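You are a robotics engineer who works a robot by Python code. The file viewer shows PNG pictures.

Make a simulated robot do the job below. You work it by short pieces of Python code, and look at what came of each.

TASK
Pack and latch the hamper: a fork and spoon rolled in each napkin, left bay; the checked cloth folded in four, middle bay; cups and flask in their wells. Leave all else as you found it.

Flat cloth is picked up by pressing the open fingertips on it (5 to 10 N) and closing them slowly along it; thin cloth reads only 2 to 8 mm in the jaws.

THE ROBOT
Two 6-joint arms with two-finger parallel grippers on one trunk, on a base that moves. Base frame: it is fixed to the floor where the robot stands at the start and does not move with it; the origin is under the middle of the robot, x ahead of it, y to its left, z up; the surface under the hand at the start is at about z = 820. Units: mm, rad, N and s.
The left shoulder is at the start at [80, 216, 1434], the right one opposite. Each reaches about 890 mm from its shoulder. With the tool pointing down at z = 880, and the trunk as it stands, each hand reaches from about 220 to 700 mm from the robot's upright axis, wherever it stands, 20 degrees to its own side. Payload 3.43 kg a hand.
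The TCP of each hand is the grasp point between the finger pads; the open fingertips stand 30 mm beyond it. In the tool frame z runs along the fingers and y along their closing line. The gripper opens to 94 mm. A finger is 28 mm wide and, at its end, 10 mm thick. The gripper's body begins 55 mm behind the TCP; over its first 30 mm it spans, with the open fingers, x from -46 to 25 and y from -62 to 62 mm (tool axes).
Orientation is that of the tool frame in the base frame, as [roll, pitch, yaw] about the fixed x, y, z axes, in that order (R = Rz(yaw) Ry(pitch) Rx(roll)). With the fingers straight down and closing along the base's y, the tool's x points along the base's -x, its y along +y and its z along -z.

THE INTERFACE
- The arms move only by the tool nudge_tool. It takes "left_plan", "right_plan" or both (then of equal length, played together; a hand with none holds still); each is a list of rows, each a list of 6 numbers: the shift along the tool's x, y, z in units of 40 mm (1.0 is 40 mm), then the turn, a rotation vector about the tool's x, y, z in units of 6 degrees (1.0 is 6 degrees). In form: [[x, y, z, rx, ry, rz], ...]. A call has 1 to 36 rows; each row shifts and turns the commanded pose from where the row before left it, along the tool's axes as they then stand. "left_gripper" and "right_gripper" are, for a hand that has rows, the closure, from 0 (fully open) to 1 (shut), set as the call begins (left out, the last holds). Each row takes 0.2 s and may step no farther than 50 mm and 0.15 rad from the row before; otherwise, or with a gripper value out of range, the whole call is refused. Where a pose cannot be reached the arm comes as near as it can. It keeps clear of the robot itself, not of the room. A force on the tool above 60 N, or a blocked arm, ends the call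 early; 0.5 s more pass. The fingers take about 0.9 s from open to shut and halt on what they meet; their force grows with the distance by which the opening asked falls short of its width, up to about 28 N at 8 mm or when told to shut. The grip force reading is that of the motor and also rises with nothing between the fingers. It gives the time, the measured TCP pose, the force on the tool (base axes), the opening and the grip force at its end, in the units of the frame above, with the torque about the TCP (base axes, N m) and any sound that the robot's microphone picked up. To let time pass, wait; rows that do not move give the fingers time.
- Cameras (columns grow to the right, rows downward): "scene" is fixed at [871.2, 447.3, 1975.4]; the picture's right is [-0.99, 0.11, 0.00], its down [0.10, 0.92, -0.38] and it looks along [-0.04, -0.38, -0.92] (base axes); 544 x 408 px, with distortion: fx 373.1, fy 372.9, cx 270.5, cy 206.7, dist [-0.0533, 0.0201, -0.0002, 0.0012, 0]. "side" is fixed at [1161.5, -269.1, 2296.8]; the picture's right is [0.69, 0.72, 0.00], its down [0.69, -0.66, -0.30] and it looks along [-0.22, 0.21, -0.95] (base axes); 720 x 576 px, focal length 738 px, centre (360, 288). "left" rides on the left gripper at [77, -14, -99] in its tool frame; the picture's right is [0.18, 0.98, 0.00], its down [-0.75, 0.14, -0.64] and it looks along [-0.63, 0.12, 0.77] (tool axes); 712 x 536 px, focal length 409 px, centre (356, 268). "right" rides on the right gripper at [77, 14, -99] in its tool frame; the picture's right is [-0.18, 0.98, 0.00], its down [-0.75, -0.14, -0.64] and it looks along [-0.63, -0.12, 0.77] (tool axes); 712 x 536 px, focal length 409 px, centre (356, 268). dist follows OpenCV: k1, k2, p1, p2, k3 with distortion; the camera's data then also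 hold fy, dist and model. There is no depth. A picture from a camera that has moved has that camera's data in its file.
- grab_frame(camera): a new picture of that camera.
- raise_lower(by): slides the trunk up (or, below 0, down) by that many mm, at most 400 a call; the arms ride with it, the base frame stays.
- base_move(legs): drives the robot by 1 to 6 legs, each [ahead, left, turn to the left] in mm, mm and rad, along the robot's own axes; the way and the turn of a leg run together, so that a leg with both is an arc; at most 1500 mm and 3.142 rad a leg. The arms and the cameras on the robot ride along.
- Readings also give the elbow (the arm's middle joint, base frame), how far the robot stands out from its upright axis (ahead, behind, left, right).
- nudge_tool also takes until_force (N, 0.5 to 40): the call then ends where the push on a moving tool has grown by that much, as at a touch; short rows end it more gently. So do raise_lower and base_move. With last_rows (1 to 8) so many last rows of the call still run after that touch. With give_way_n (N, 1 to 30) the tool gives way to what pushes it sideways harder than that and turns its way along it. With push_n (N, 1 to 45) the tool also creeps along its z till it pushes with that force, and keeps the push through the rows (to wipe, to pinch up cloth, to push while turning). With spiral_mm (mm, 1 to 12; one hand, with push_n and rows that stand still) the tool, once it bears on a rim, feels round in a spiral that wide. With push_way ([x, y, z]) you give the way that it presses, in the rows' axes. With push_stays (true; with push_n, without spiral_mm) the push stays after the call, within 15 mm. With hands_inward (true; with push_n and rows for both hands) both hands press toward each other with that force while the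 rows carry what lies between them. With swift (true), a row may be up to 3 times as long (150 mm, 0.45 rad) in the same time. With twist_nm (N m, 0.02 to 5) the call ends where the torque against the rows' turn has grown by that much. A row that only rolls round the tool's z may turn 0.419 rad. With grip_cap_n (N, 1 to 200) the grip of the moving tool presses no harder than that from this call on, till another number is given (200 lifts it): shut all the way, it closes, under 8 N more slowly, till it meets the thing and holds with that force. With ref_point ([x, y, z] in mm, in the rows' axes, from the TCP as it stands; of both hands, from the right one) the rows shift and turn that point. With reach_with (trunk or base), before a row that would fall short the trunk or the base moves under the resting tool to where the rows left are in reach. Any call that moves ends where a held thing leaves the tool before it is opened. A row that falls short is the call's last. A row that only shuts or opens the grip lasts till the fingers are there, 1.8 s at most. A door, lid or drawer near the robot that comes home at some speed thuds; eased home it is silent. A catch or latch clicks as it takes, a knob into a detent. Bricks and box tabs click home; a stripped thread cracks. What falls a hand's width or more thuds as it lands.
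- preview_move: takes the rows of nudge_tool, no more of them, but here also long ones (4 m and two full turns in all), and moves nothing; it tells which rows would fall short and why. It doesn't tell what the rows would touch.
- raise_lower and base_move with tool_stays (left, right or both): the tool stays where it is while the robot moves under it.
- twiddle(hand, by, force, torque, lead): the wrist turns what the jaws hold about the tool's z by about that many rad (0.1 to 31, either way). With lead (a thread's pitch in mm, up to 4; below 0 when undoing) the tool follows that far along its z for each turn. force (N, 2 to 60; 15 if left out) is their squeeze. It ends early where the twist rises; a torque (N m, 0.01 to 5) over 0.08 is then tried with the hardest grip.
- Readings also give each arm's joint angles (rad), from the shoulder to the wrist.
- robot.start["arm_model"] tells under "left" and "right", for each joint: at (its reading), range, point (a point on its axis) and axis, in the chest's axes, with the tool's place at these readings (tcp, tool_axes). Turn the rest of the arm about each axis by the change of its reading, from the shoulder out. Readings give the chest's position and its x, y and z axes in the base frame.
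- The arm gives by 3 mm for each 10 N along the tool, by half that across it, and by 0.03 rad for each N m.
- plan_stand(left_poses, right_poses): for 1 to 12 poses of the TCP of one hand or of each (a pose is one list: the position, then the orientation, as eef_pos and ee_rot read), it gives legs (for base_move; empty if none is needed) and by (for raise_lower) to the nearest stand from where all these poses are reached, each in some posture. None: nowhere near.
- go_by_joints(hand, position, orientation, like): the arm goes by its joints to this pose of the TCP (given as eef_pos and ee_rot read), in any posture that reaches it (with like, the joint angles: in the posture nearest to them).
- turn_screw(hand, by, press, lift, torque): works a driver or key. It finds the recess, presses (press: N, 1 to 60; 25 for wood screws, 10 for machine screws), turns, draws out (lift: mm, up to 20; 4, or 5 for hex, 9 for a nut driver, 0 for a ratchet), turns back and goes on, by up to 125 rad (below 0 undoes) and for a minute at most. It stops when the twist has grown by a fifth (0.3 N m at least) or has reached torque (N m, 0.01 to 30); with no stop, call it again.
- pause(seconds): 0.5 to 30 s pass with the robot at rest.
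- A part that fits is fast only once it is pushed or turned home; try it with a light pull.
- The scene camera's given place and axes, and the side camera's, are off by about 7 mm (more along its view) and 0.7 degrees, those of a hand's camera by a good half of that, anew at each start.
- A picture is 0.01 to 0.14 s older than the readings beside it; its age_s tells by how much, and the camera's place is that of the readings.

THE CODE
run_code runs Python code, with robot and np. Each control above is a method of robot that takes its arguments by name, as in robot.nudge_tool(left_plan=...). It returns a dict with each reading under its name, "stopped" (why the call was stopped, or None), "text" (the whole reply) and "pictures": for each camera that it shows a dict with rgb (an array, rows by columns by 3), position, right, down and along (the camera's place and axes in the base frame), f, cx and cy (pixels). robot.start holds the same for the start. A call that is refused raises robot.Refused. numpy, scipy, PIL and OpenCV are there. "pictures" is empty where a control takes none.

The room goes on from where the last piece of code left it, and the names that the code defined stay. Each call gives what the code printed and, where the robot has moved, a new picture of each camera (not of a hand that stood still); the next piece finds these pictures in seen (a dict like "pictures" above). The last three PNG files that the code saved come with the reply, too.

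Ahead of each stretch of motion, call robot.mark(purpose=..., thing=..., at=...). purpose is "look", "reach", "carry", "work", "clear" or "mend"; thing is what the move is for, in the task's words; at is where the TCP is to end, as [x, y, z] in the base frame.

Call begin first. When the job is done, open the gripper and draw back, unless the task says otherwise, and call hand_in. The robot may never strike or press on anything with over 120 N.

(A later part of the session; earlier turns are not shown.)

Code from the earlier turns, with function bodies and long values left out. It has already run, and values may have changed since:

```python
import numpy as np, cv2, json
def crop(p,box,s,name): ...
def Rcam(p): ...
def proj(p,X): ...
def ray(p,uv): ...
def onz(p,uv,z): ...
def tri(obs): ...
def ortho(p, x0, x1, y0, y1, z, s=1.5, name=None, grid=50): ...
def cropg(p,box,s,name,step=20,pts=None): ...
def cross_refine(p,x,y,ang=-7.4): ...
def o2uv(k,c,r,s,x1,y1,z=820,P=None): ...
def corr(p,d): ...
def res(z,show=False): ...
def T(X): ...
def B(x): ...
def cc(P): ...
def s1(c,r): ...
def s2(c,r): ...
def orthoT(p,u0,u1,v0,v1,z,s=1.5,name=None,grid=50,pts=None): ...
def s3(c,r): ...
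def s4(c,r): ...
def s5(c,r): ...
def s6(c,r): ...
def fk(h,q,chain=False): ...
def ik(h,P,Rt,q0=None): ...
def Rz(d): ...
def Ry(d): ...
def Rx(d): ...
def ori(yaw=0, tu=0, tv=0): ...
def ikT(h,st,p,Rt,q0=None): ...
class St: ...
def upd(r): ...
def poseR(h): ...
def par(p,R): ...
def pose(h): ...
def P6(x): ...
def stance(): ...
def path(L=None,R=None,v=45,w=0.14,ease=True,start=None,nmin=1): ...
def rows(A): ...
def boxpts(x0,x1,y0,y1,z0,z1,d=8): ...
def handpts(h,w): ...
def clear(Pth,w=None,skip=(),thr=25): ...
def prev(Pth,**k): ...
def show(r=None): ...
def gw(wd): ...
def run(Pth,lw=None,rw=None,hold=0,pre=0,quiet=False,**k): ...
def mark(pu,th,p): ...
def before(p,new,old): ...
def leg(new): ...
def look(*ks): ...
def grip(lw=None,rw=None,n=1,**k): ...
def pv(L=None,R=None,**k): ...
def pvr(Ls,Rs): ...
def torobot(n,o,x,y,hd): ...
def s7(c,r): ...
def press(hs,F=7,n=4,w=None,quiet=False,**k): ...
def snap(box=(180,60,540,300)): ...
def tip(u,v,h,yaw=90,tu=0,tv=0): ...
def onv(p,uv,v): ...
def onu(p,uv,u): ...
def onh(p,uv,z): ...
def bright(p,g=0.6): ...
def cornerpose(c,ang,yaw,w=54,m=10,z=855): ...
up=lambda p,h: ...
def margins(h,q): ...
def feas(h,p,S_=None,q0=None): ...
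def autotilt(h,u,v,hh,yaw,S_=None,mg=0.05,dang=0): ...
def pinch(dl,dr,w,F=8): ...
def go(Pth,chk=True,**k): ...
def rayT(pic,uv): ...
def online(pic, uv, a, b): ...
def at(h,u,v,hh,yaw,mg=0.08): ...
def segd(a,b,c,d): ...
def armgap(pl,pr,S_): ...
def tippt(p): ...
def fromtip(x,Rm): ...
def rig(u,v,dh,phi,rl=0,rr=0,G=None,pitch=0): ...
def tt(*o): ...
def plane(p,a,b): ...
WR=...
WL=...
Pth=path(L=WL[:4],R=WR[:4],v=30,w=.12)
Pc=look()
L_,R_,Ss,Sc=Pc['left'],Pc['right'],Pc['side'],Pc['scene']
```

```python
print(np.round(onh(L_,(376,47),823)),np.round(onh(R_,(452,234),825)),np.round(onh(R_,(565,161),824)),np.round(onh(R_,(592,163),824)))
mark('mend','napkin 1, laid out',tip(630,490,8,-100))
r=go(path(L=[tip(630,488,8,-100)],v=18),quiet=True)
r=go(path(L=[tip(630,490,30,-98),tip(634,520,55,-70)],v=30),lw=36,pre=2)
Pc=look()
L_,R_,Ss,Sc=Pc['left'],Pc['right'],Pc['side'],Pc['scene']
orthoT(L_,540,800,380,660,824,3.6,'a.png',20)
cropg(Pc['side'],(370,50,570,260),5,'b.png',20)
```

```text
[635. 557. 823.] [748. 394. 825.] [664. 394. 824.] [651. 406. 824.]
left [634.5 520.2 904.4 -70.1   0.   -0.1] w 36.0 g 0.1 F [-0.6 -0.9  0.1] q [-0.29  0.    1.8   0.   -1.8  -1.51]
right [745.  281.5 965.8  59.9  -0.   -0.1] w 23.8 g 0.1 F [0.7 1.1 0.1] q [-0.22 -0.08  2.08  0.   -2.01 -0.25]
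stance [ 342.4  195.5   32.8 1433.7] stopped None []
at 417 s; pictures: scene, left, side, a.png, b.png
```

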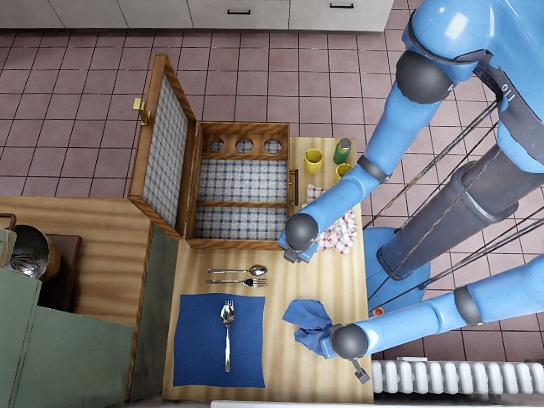

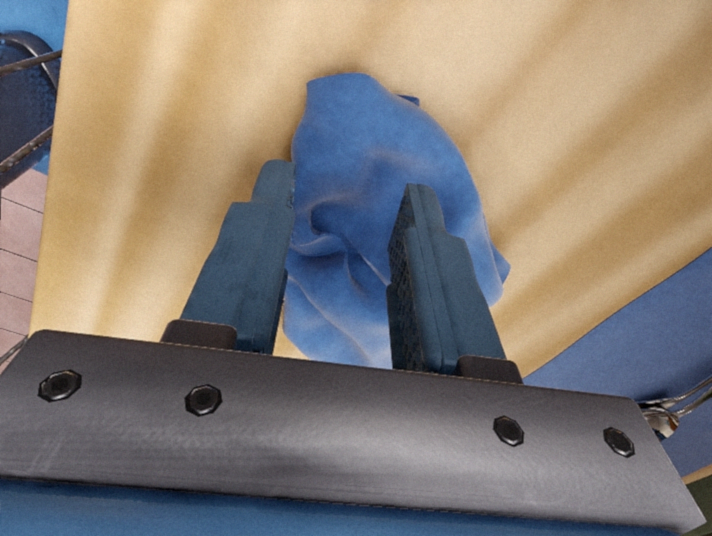

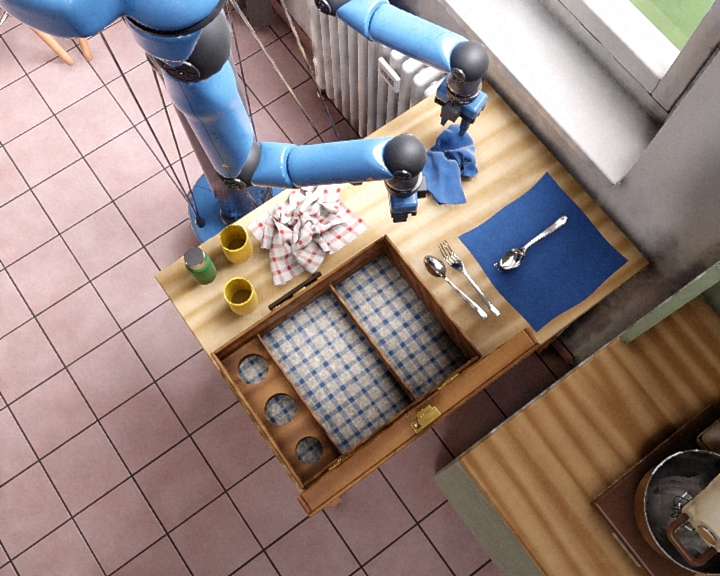

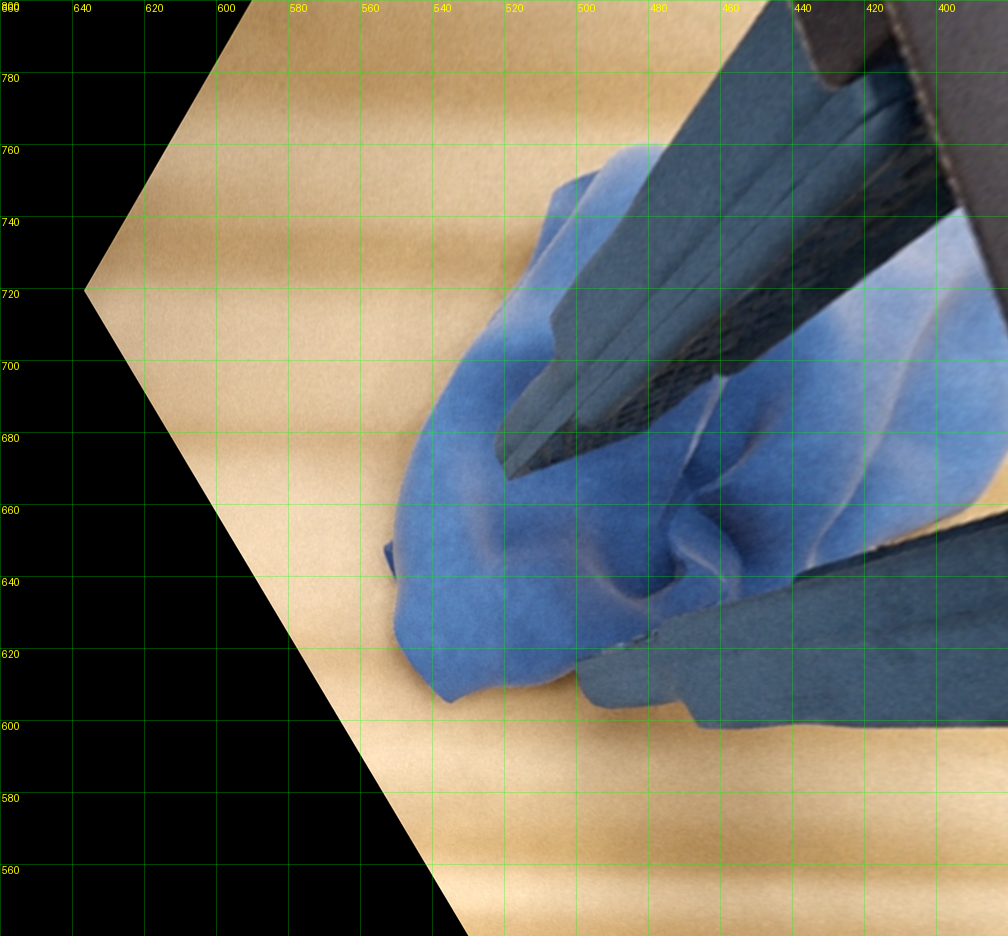

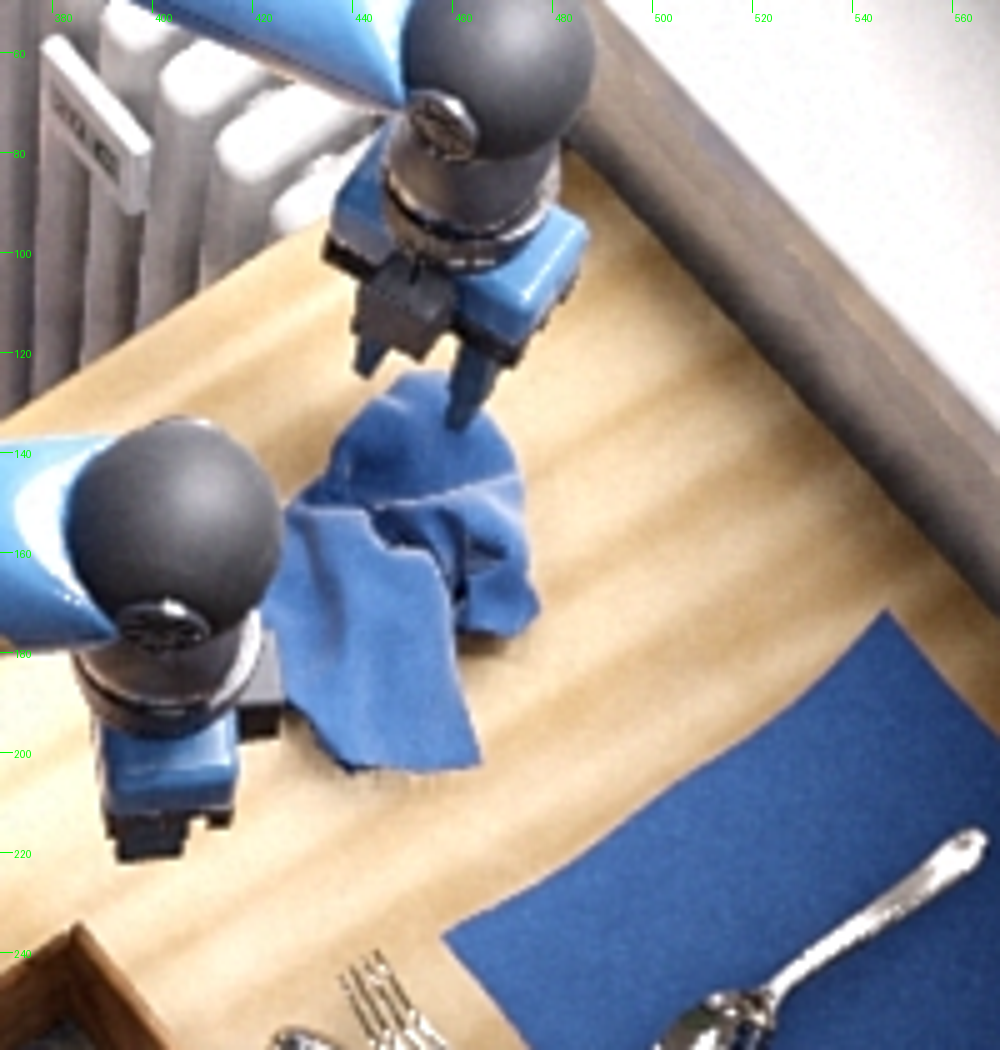

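```python
W=[tip(652,575,30,-30,0,3),tip(657,582,5,-20,0,3),tip(651,565,4,-20,0,2),tip(645,546,4,-20,0,0)]
mark('mend','corner of napkin 1',W[-1])
Pth=path(L=W,v=20,w=.14); prev(Pth)
r=go(Pth)
Pc=look()
L_,R_,Ss,Sc=Pc['left'],Pc['right'],Pc['side'],Pc['scene']
orthoT(L_,580,720,470,610,823,6,'a.png',20)
```

```text
rows 10 | every row is in reach
clear {('left', 'body', 'sill'): (18, 7), ('left', 'finger', 'table'): (3, 8)}
left [644.3 545.4 855.1 -19.7   0.    0.3] w 36.0 g 0.2 F [0.  0.4 1.2] q [-0.23  0.04  1.6  -0.   -1.64 -0.69]
right [745.  281.4 965.8  59.9  -0.   -0.1] w 23.8 g 0.0 F [0.2 1.3 0.1] q [-0.22 -0.08  2.08  0.   -2.01 -0.25]
stance [ 342.4  195.3   32.8 1433.7] stopped None []
at 419 s; pictures: scene, left, side, a.png
```

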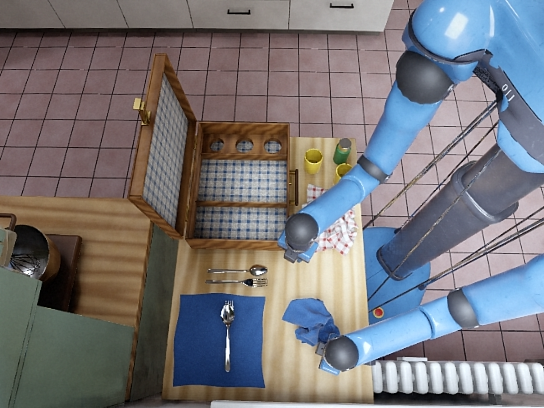

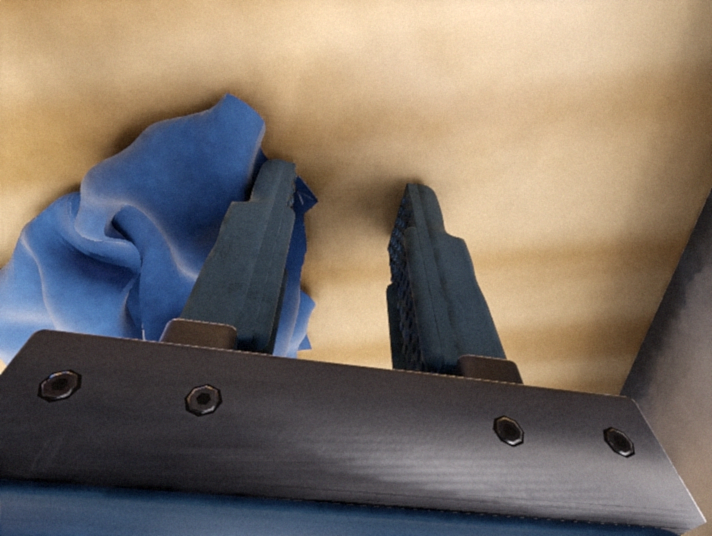

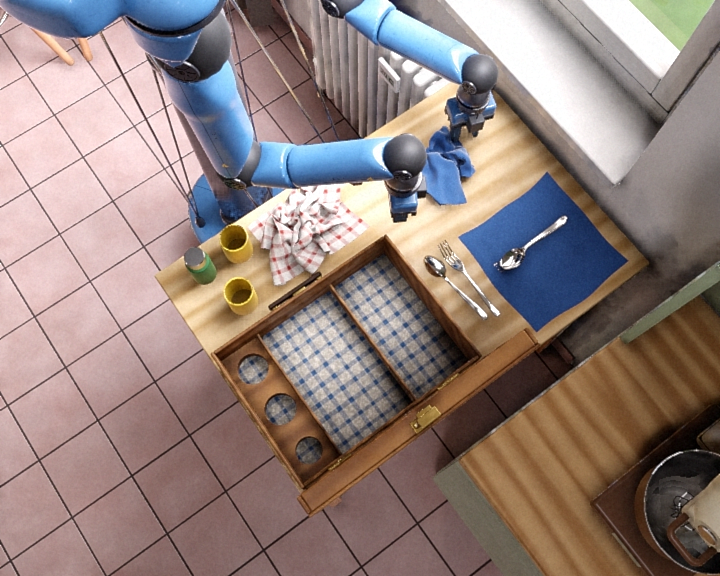

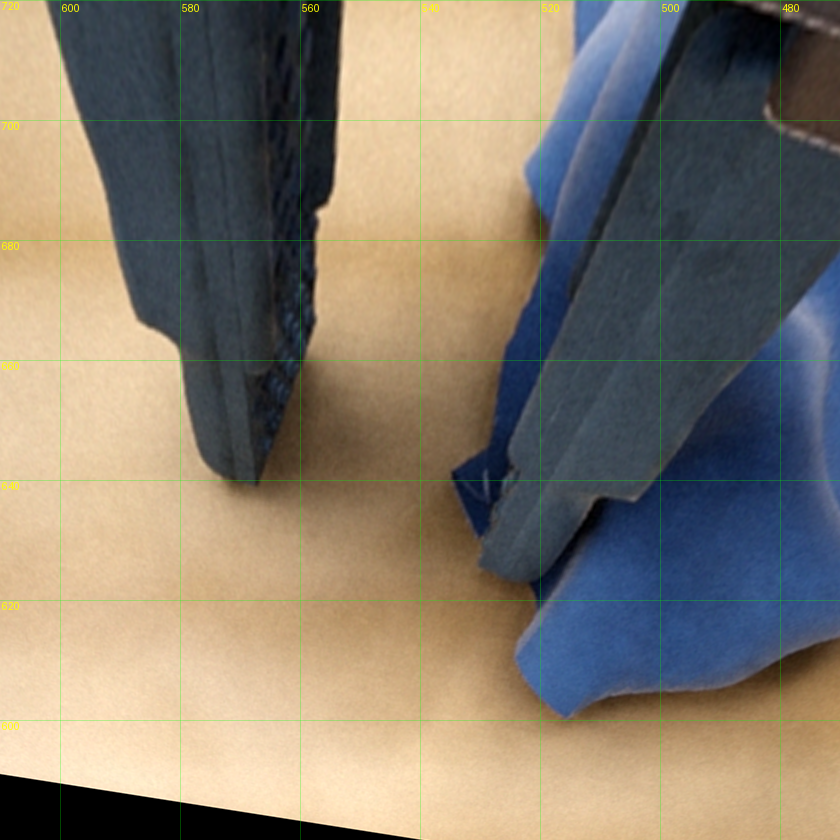

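```python
W=[tip(642,540,10,-20),tip(638,530,7,-20),tip(637,528,3,-20)]
r=run(path(L=W,v=12),quiet=True)
press(['left'],7,4,quiet=True)
r=pinch([-3,-8,0],None,36,8)
r=grip(lw=0,grip_cap_n=200)
Pc=look()
cropg(bright(Pc['left'],.8),(150,50,520,370),3,'a.png',20)
```

```text
left [635.7 521.7 852.  -20.2   0.   -0.2] w 2.2 g 8.3 F [0.1 1.6 7.5] q [-0.28  0.    1.64  0.   -1.64 -0.64]
right [744.7 281.3 966.   59.9  -0.   -0.1] w 23.8 g 0.0 F [ 0.2  1.4 -0.1] q [-0.22 -0.08  2.08  0.   -2.01 -0.25]
stance [ 341.9  195.2   32.8 1433.8] stopped None []
t 427.3
left [635.7 521.7 852.  -20.2   0.   -0.2] w 2.2 g 7.8 F [-0.   1.6  7.5] q [-0.28  0.    1.64  0.   -1.64 -0.64]
right [744.8 281.3 966.   59.9  -0.   -0.1] w 23.8 g 0.1 F [ 0.3  1.5 -0.1] q [-0.22 -0.08  2.08  0.   -2.01 -0.25]
stance [ 342.   195.2   32.8 1433.8] stopped None []
at 428 s; pictures: scene, left, side, a.png
```

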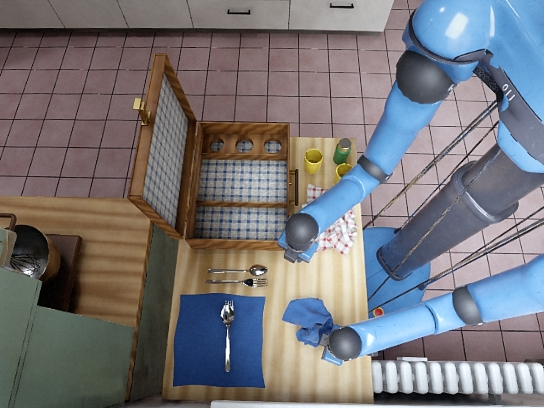

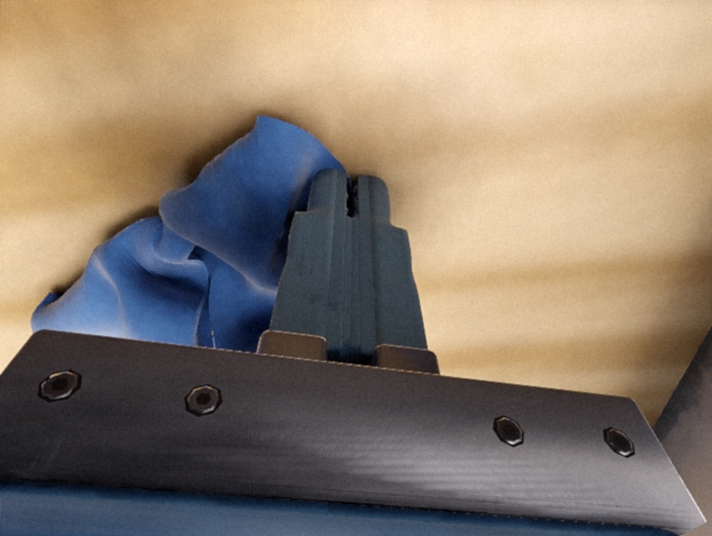

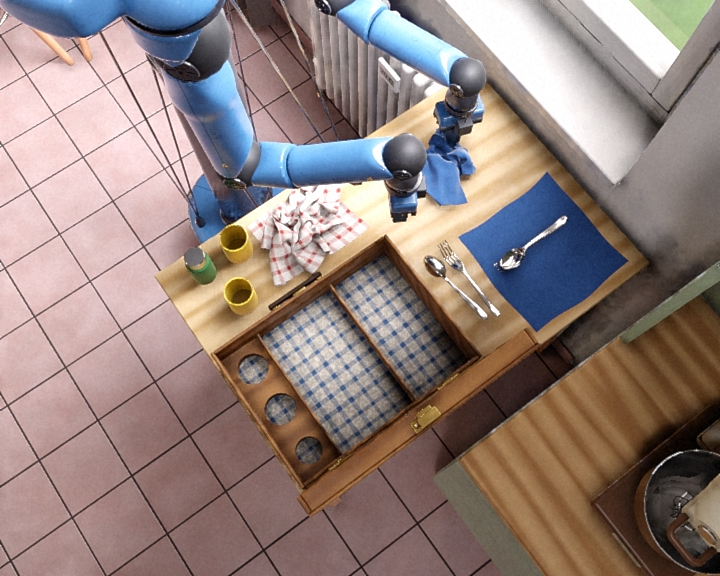

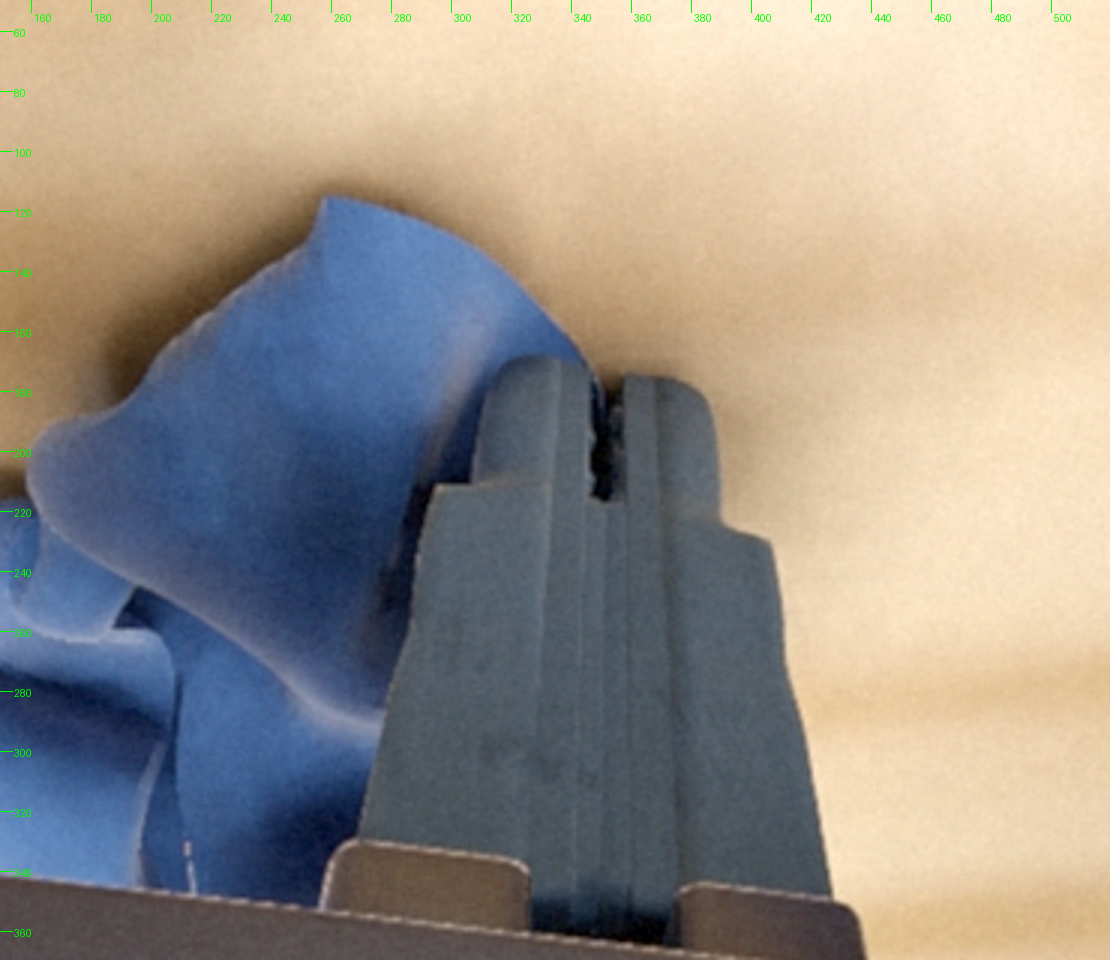

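```python
def aim(x,az,tilt,back=0,roll=0):
    Rm=Rz(az-90)@ori(90,0,tilt)@Rz(roll); return fromtip(np.array(x,float)-back*Rm[:,2],Rm)
pL=at('left',740,510,375,-55); pR=aim([700,370,960],75,58)
print(np.round(pL),np.round(pR),armgap(pL,pR,stance()))
WL=[tip(640,520,35,-22),at('left',690,510,170,-38),pL]
r0=pose('right'); WR=[r0+.08*(pR-r0),r0+.45*(pR-r0),pR]
Pth=path(L=WL,R=WR,v=34,w=.12); prev(Pth,w={'right':40})
print([armgap(a,b,stance())[0] for a,b in zip(Pth['left'],Pth['right'])])
```

```text
[ 719.  505. 1217.  -55.   45.    9.] [693. 345. 976.  63.  22.  55.] (298, np.float64(0.0), np.float64(0.0), np.float64(0.1), np.float64(0.41), np.float64(-0.21), np.float64(-1.1))
rows 13 | every row is in reach
clear {('left', 'finger', 'table'): (1, 0)}
[265, 263, 260, 260, 263, 268, 275, 284, 292, 297, 299, 298, 298, 298]
at 428 s; pictures: scene, side
```

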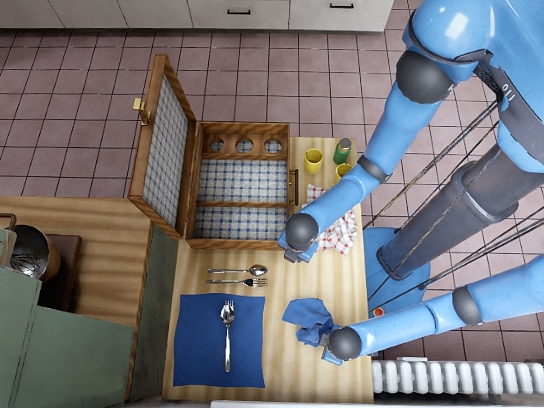

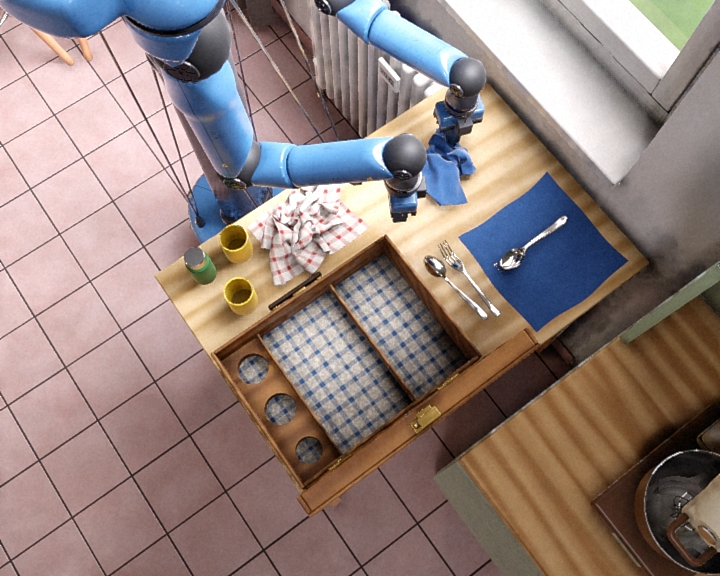

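```python
mark('mend','napkin 1, hung by a corner',pL)
r=go(Pth,rw=44,hold=2)
import time; time.sleep(1.5)
Pc=look()
L_,R_,Ss,Sc=Pc['left'],Pc['right'],Pc['side'],Pc['scene']
cropg(bright(Ss,.8),(390,40,570,230),5.5,'b.png',20)
cropg(bright(Sc,.7),(250,270,370,380),9,'c.png',10)
```

```text
left [ 718.9  504.3 1213.3  -54.9   44.8    9.1] w 2.2 g 8.1 F [ 0.4 -0.9 -1.6] q [-0.39  0.22  2.47 -0.03 -1.89 -1.1 ]
right [694.1 345.7 976.3  62.4  23.   55. ] w 43.9 g 0.1 F [-0.8  0.1 -2. ] q [-0.21 -0.52  2.16  0.64 -0.8  -0.77]
stance [ 342.6  195.5   32.8 1433.7] stopped None []
at 433 s; pictures: scene, right, left, side, b.png, c.png
```

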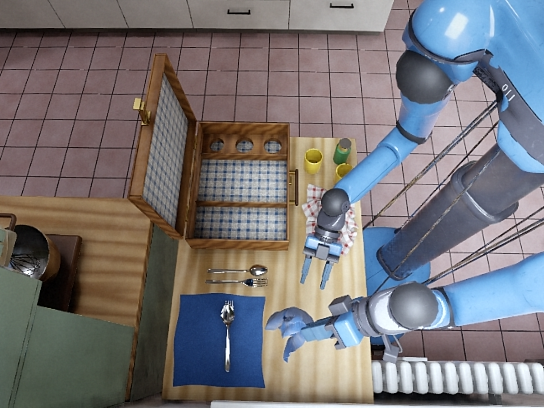

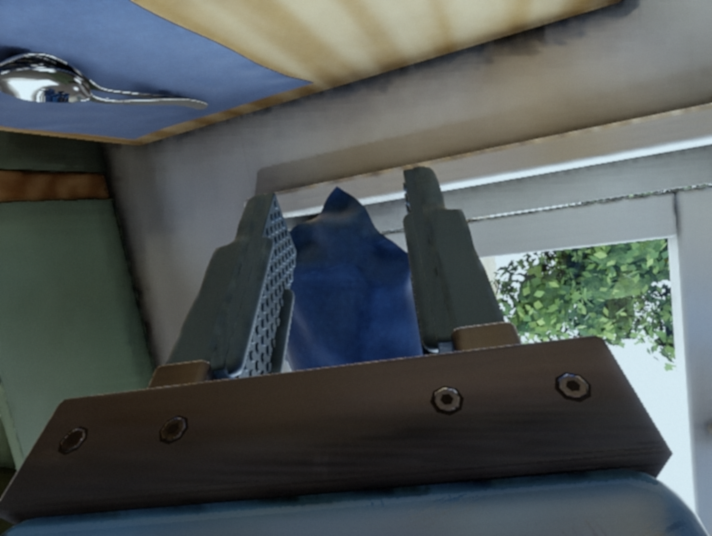

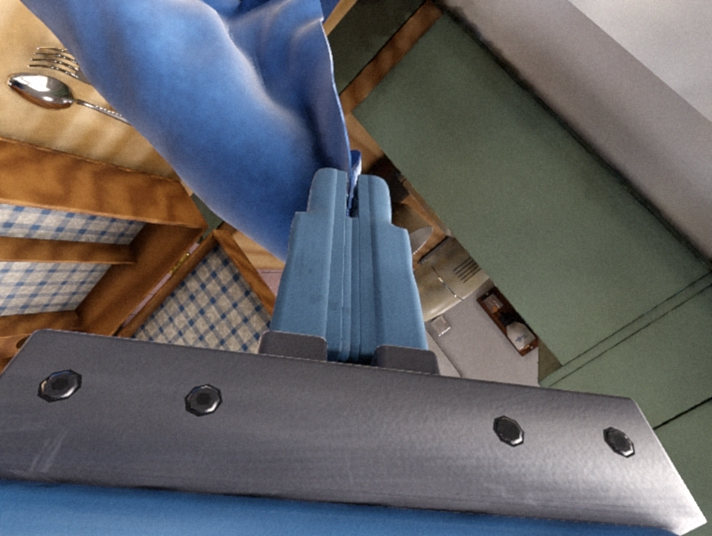

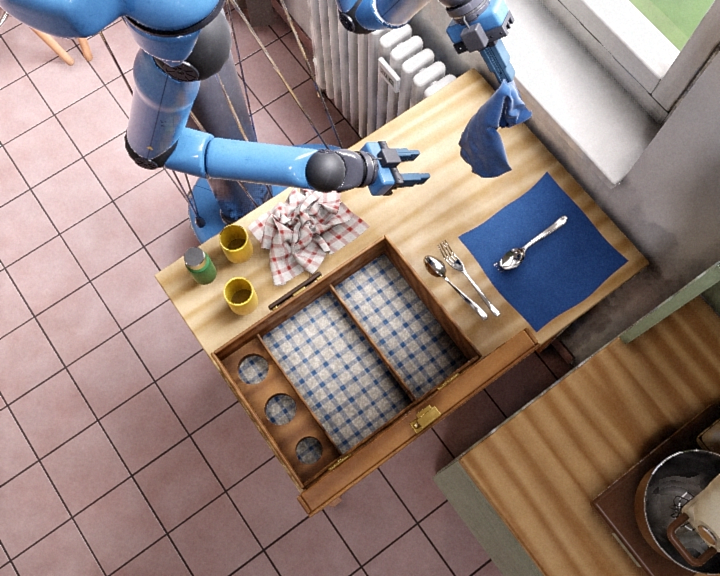

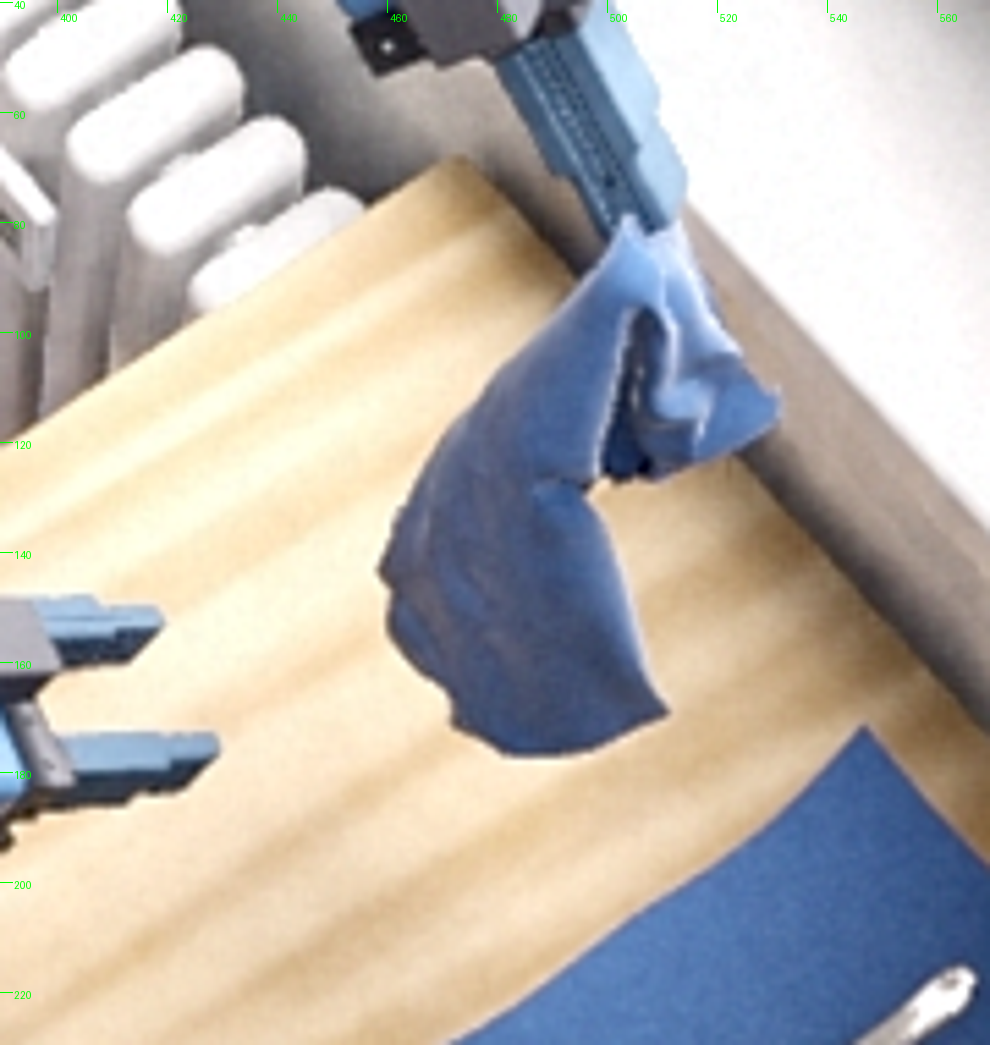

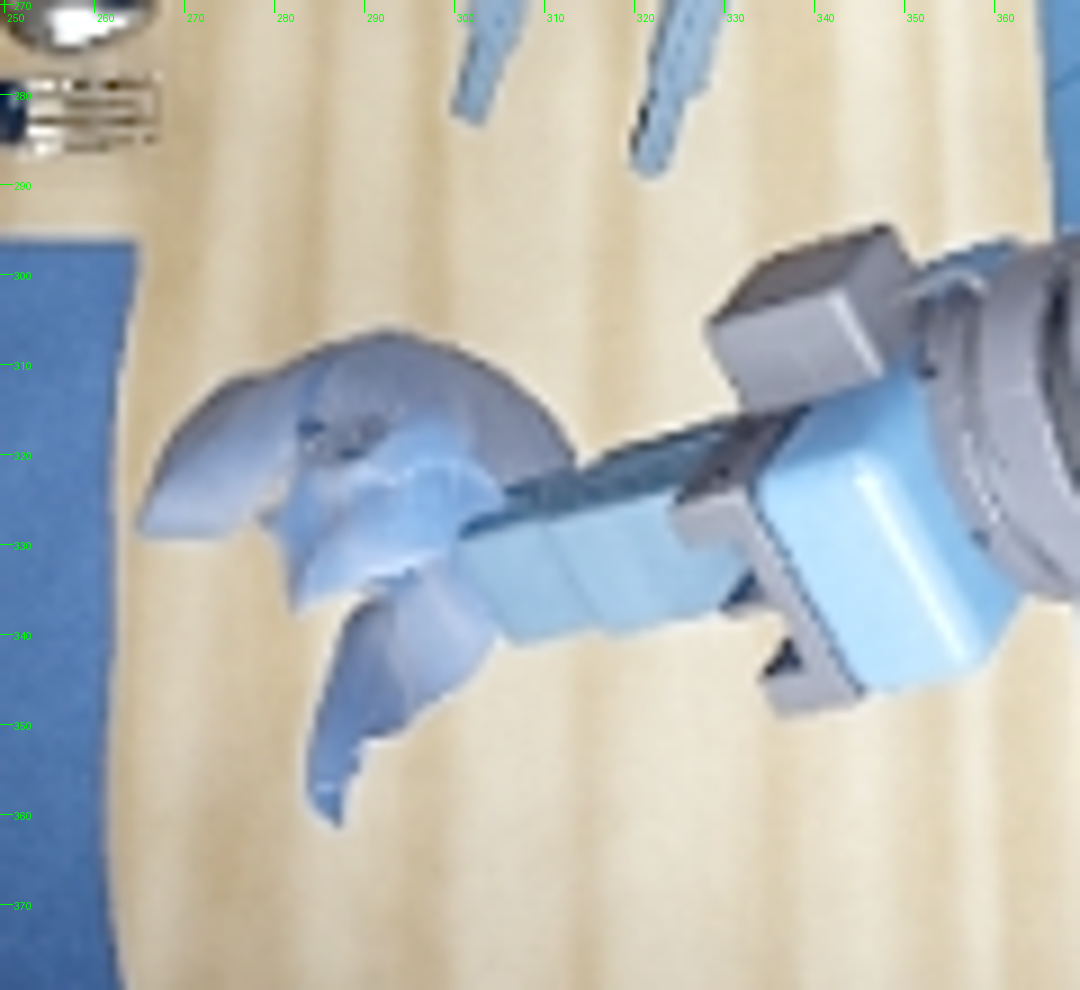

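```python
cropg(bright(R_,.5),(250,160,470,380),5,'a.png',20)
cropg(bright(L_,.7),(0,0,420,280),2.8,'b.png',20)
print('far corner',tt((Ss,(511,169)),(Sc,(265,328))))
print('+v corner',tt((Ss,(531,113)),(Sc,(287,361))), tt((Ss,(531,113)),(Sc,(282.5,337))))
for uv in[(459,143),(460,153),(472,171),(484,177)]: print(uv,tt((Ss,uv),(R_,(337,188))))
print(tt((Sc,(287,361)),(R_,(337,188))),tt((Sc,(313,321)),(R_,(337,188))))
```

```text
far corner (array([ 823.3,  488.2, 1008.7]), array([0.5, 0.5]))
+v corner (array([ 771.4,  563.6, 1070.1]), array([1.4, 1.4])) (array([ 790.6,  518.4, 1146. ]), array([8.2, 8.2]))
(459, 143) (array([720.3, 454.6, 954. ]), array([20.2, 20.2]))
(460, 153) (array([728. , 449.9, 949.4]), array([10.2, 10.2]))
(472, 171) (array([751.7, 459.8, 939.5]), array([9.8, 9.8]))
(484, 177) (array([767.4, 477.7, 934.7]), array([18.1, 18.1]))
(array([773.7, 560.6, 937.1]), array([9.8, 9.8])) (array([716.5, 454.7, 946.3]), array([21.7, 21.7]))
at 433 s; pictures: a.png, b.png
```

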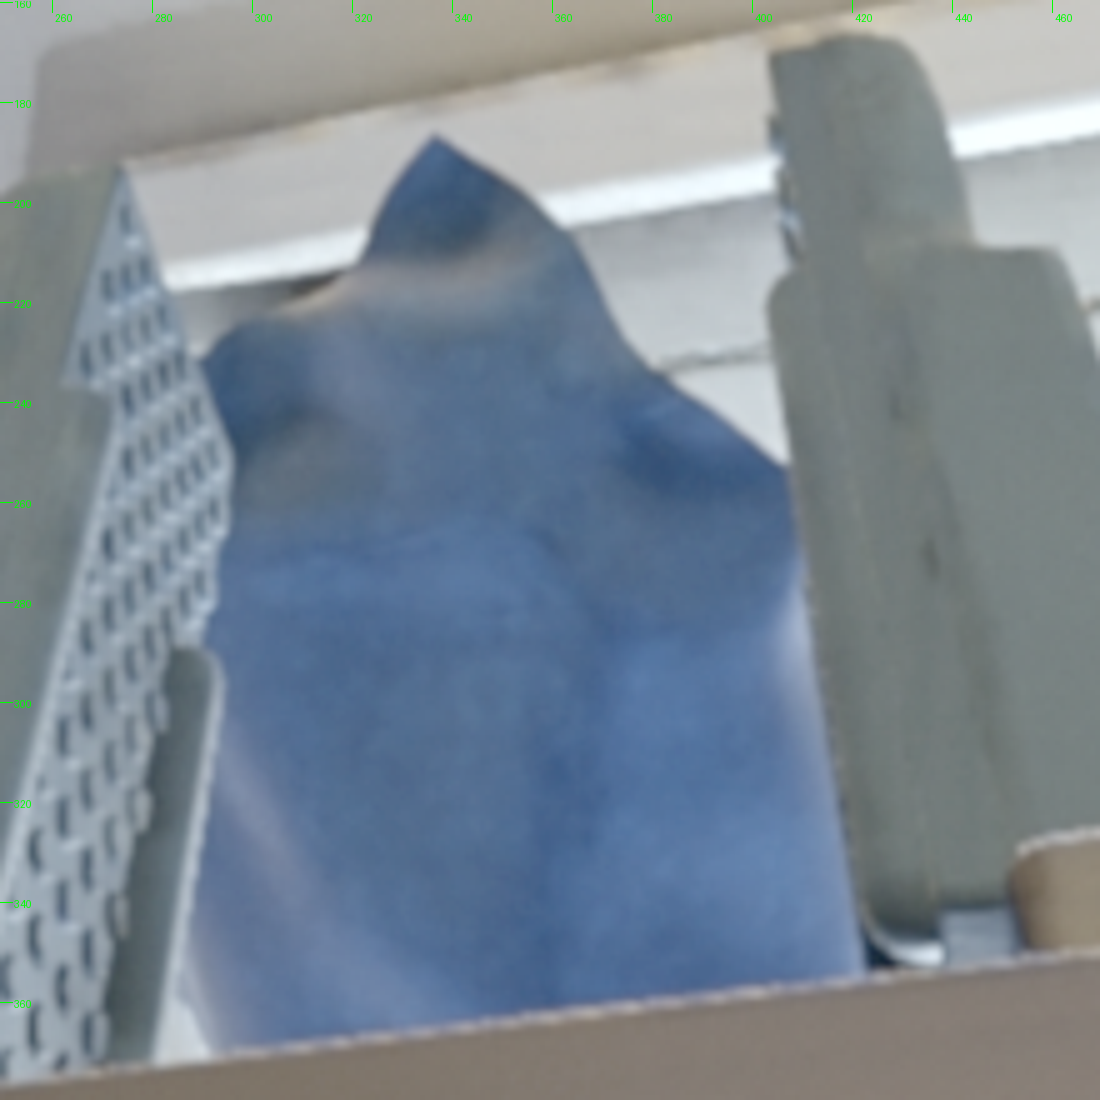

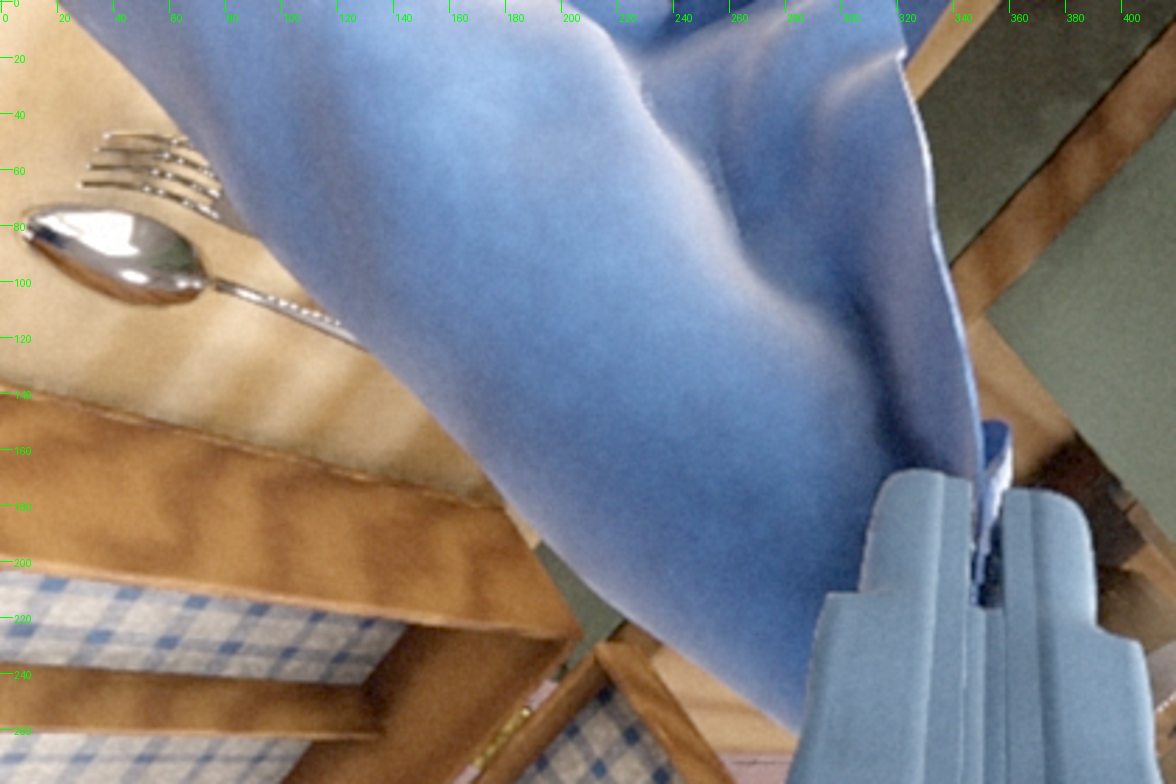

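```python
R1=Pc['right']
r_=T(ray(R1,(337,188))); o=T(R1['position']); print(o,r_)
for v in(450,470,490,510): print(np.round(o+r_*(v-o[1])/r_[1]))
for az,tl in((50,62),(45,60),(40,55),(55,65)):
    p=aim([745,480,948],az,tl,back=60); print(az,tl,np.round(p),armgap(pose('left'),p,stance()))
```

```text
[644.76808913 227.37871425 960.92075888] [ 0.38522912  0.92033754 -0.06765604]
[738. 450. 945.]
[746. 470. 943.]
[755. 490. 942.]
[763. 510. 940.]
50 62 [694. 419. 990.  29.  50.  43.] (211, np.float64(0.0), np.float64(0.0), np.float64(0.1), np.float64(0.51), np.float64(-0.77), np.float64(-1.1))
45 60 [690. 425. 993.  27.  51.  38.] (188, np.float64(0.0), np.float64(0.0), np.float64(0.1), np.float64(0.51), np.float64(-0.84), np.float64(-1.1))
40 55 [ 689.  433. 1000.   26.   48.   32.] (158, np.float64(0.0), np.float64(0.0), np.float64(0.1), np.float64(0.51), np.float64(-0.87), np.float64(-1.1))
55 65 [698. 413. 986.  31.  51.  48.] (235, np.float64(0.0), np.float64(0.0), np.float64(0.1), np.float64(0.52), np.float64(-0.69), np.float64(-1.1))
at 433 s; pictures: none, as the robot has not moved
```

```python
p=aim([745,478,946],52,60,back=62)
mark('mend','second corner of napkin 1',aim([745,478,950],52,60))
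Pth=path(R=[p],v=30,w=.12); prev(Pth,w={'right':60})
r=go(Pth,rw=60,hold=1)
Pc=look()
L_,R_,Ss,Sc=Pc['left'],Pc['right'],Pc['side'],Pc['scene']
cropg(bright(R_,.55),(150,60,570,400),2.8,'a.png',20)
```

```text
rows 5 | every row is in reach
clear {}
left [ 718.6  504.3 1212.9  -54.9   44.7    9. ] w 2.2 g 7.7 F [ 0.4 -1.  -1.7] q [-0.39  0.22  2.47 -0.03 -1.89 -1.1 ]
right [695.1 416.1 992.5  33.2  46.4  43.2] w 59.8 g 0.0 F [-0.7  0.2 -0.8] q [-0.73 -0.36  2.09 -0.48 -0.78  0.55]
stance [ 342.3  195.5   32.8 1433.7] stopped None []
at 434 s; pictures: scene, right, side, a.png
```

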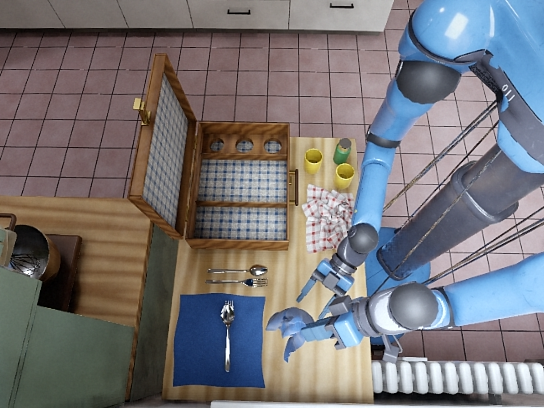

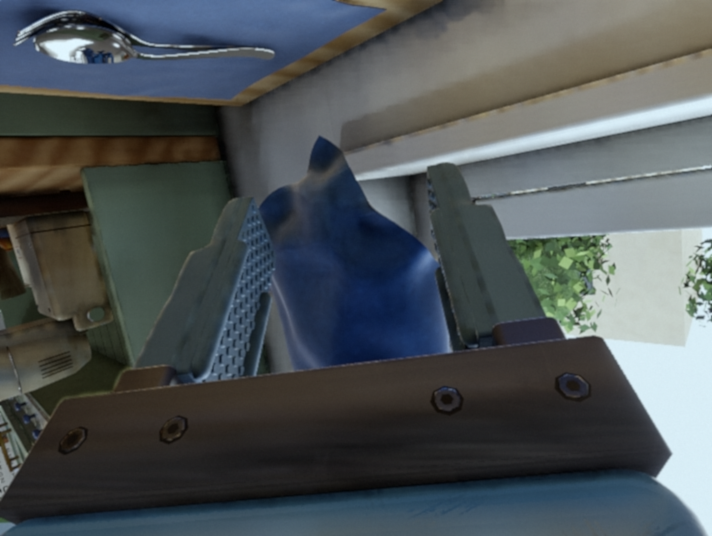

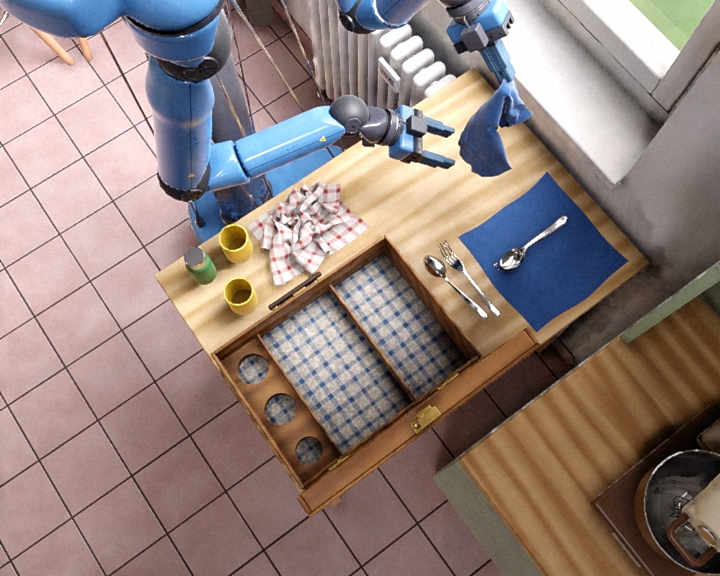

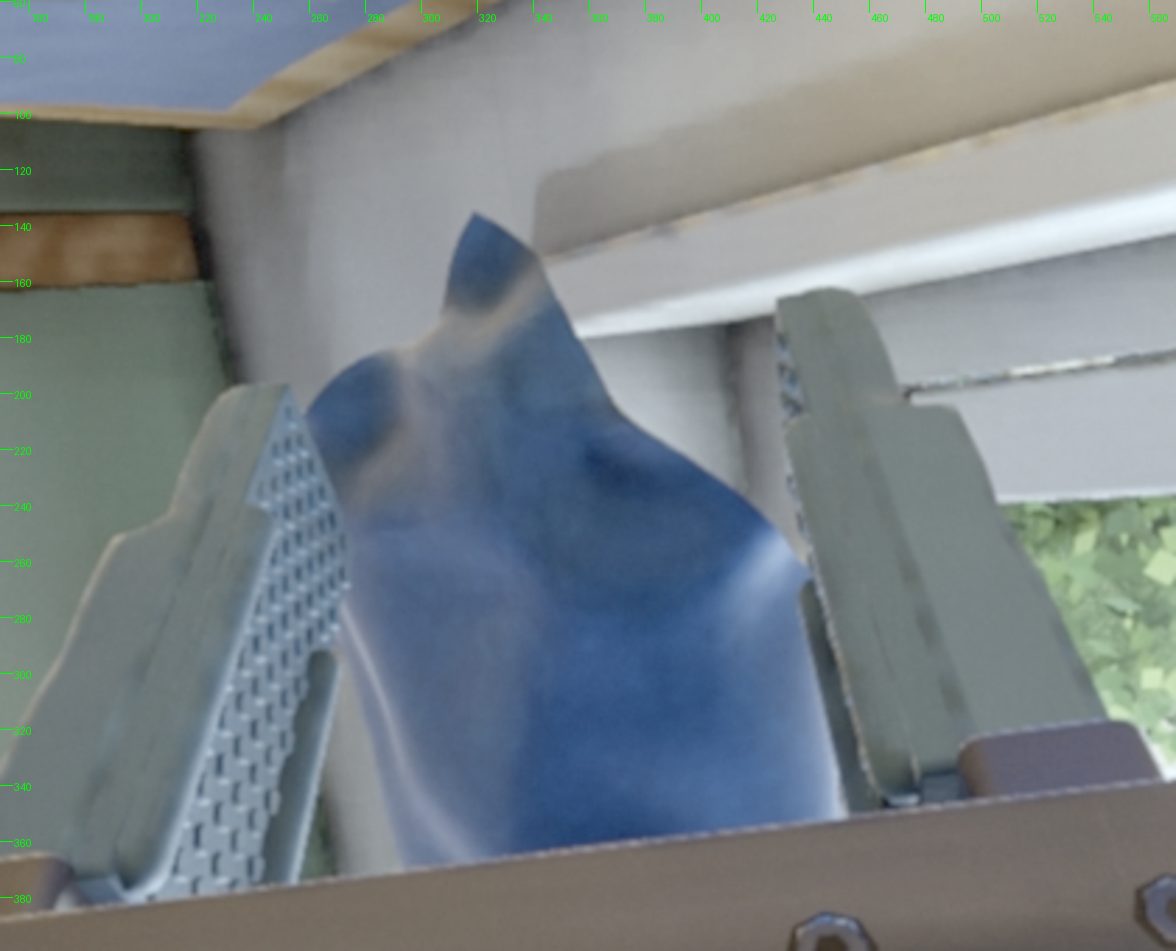

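```python
for a,b in[((337,187),(319,136)),((364,207),(341,150)),((377,232),(368,204)),((321,213),(307,175)),((298,224),(285,185))]:
    print(tt((R1,a),(R_,b)))
```

```text
(array([739.7, 454.7, 943.3]), array([0.3, 0.3]))
(array([721.7, 447.2, 955.3]), array([2.8, 2.8]))
(array([721.1, 458.8, 974.5]), array([0.9, 0.9]))
(array([754. , 456.6, 957.4]), array([0.4, 0.4]))
(array([770.2, 455.2, 960.7]), array([0.6, 0.6]))
at 434 s; pictures: none, as the robot has not moved
```

```python
p=aim([738,453,954],50,60,back=-17)
print(np.round(p),armgap(pose('left'),p,stance()))
r=go(path(R=[p],v=20),quiet=True)
Pc=look()
cropg(bright(Pc['right'],.55),(150,60,570,400),2,'a.png',20)
r=grip(rw=0,grip_cap_n=200)
Pc=look()
cropg(bright(Pc['side'],.8),(390,40,570,230),5.5,'b.png',20)
```

```text
[731. 444. 960.  31.  48.  42.] (223, np.float64(0.0), np.float64(0.0), np.float64(0.1), np.float64(0.66), np.float64(-0.65), np.float64(-1.1))
left [ 718.7  504.2 1212.8  -54.9   44.7    9. ] w 2.2 g 7.7 F [ 0.4 -1.  -1.7] q [-0.39  0.22  2.47 -0.03 -1.89 -1.1 ]
right [731.1 443.6 959.8  31.   47.9  41.5] w 6.1 g 27.7 F [-1.6  2.2  0.1] q [-0.65 -0.25  1.9  -0.48 -0.7   0.56]
stance [ 342.4  195.4   32.8 1433.7] stopped None []
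at 439 s; pictures: scene, right, side, a.png, b.png
```

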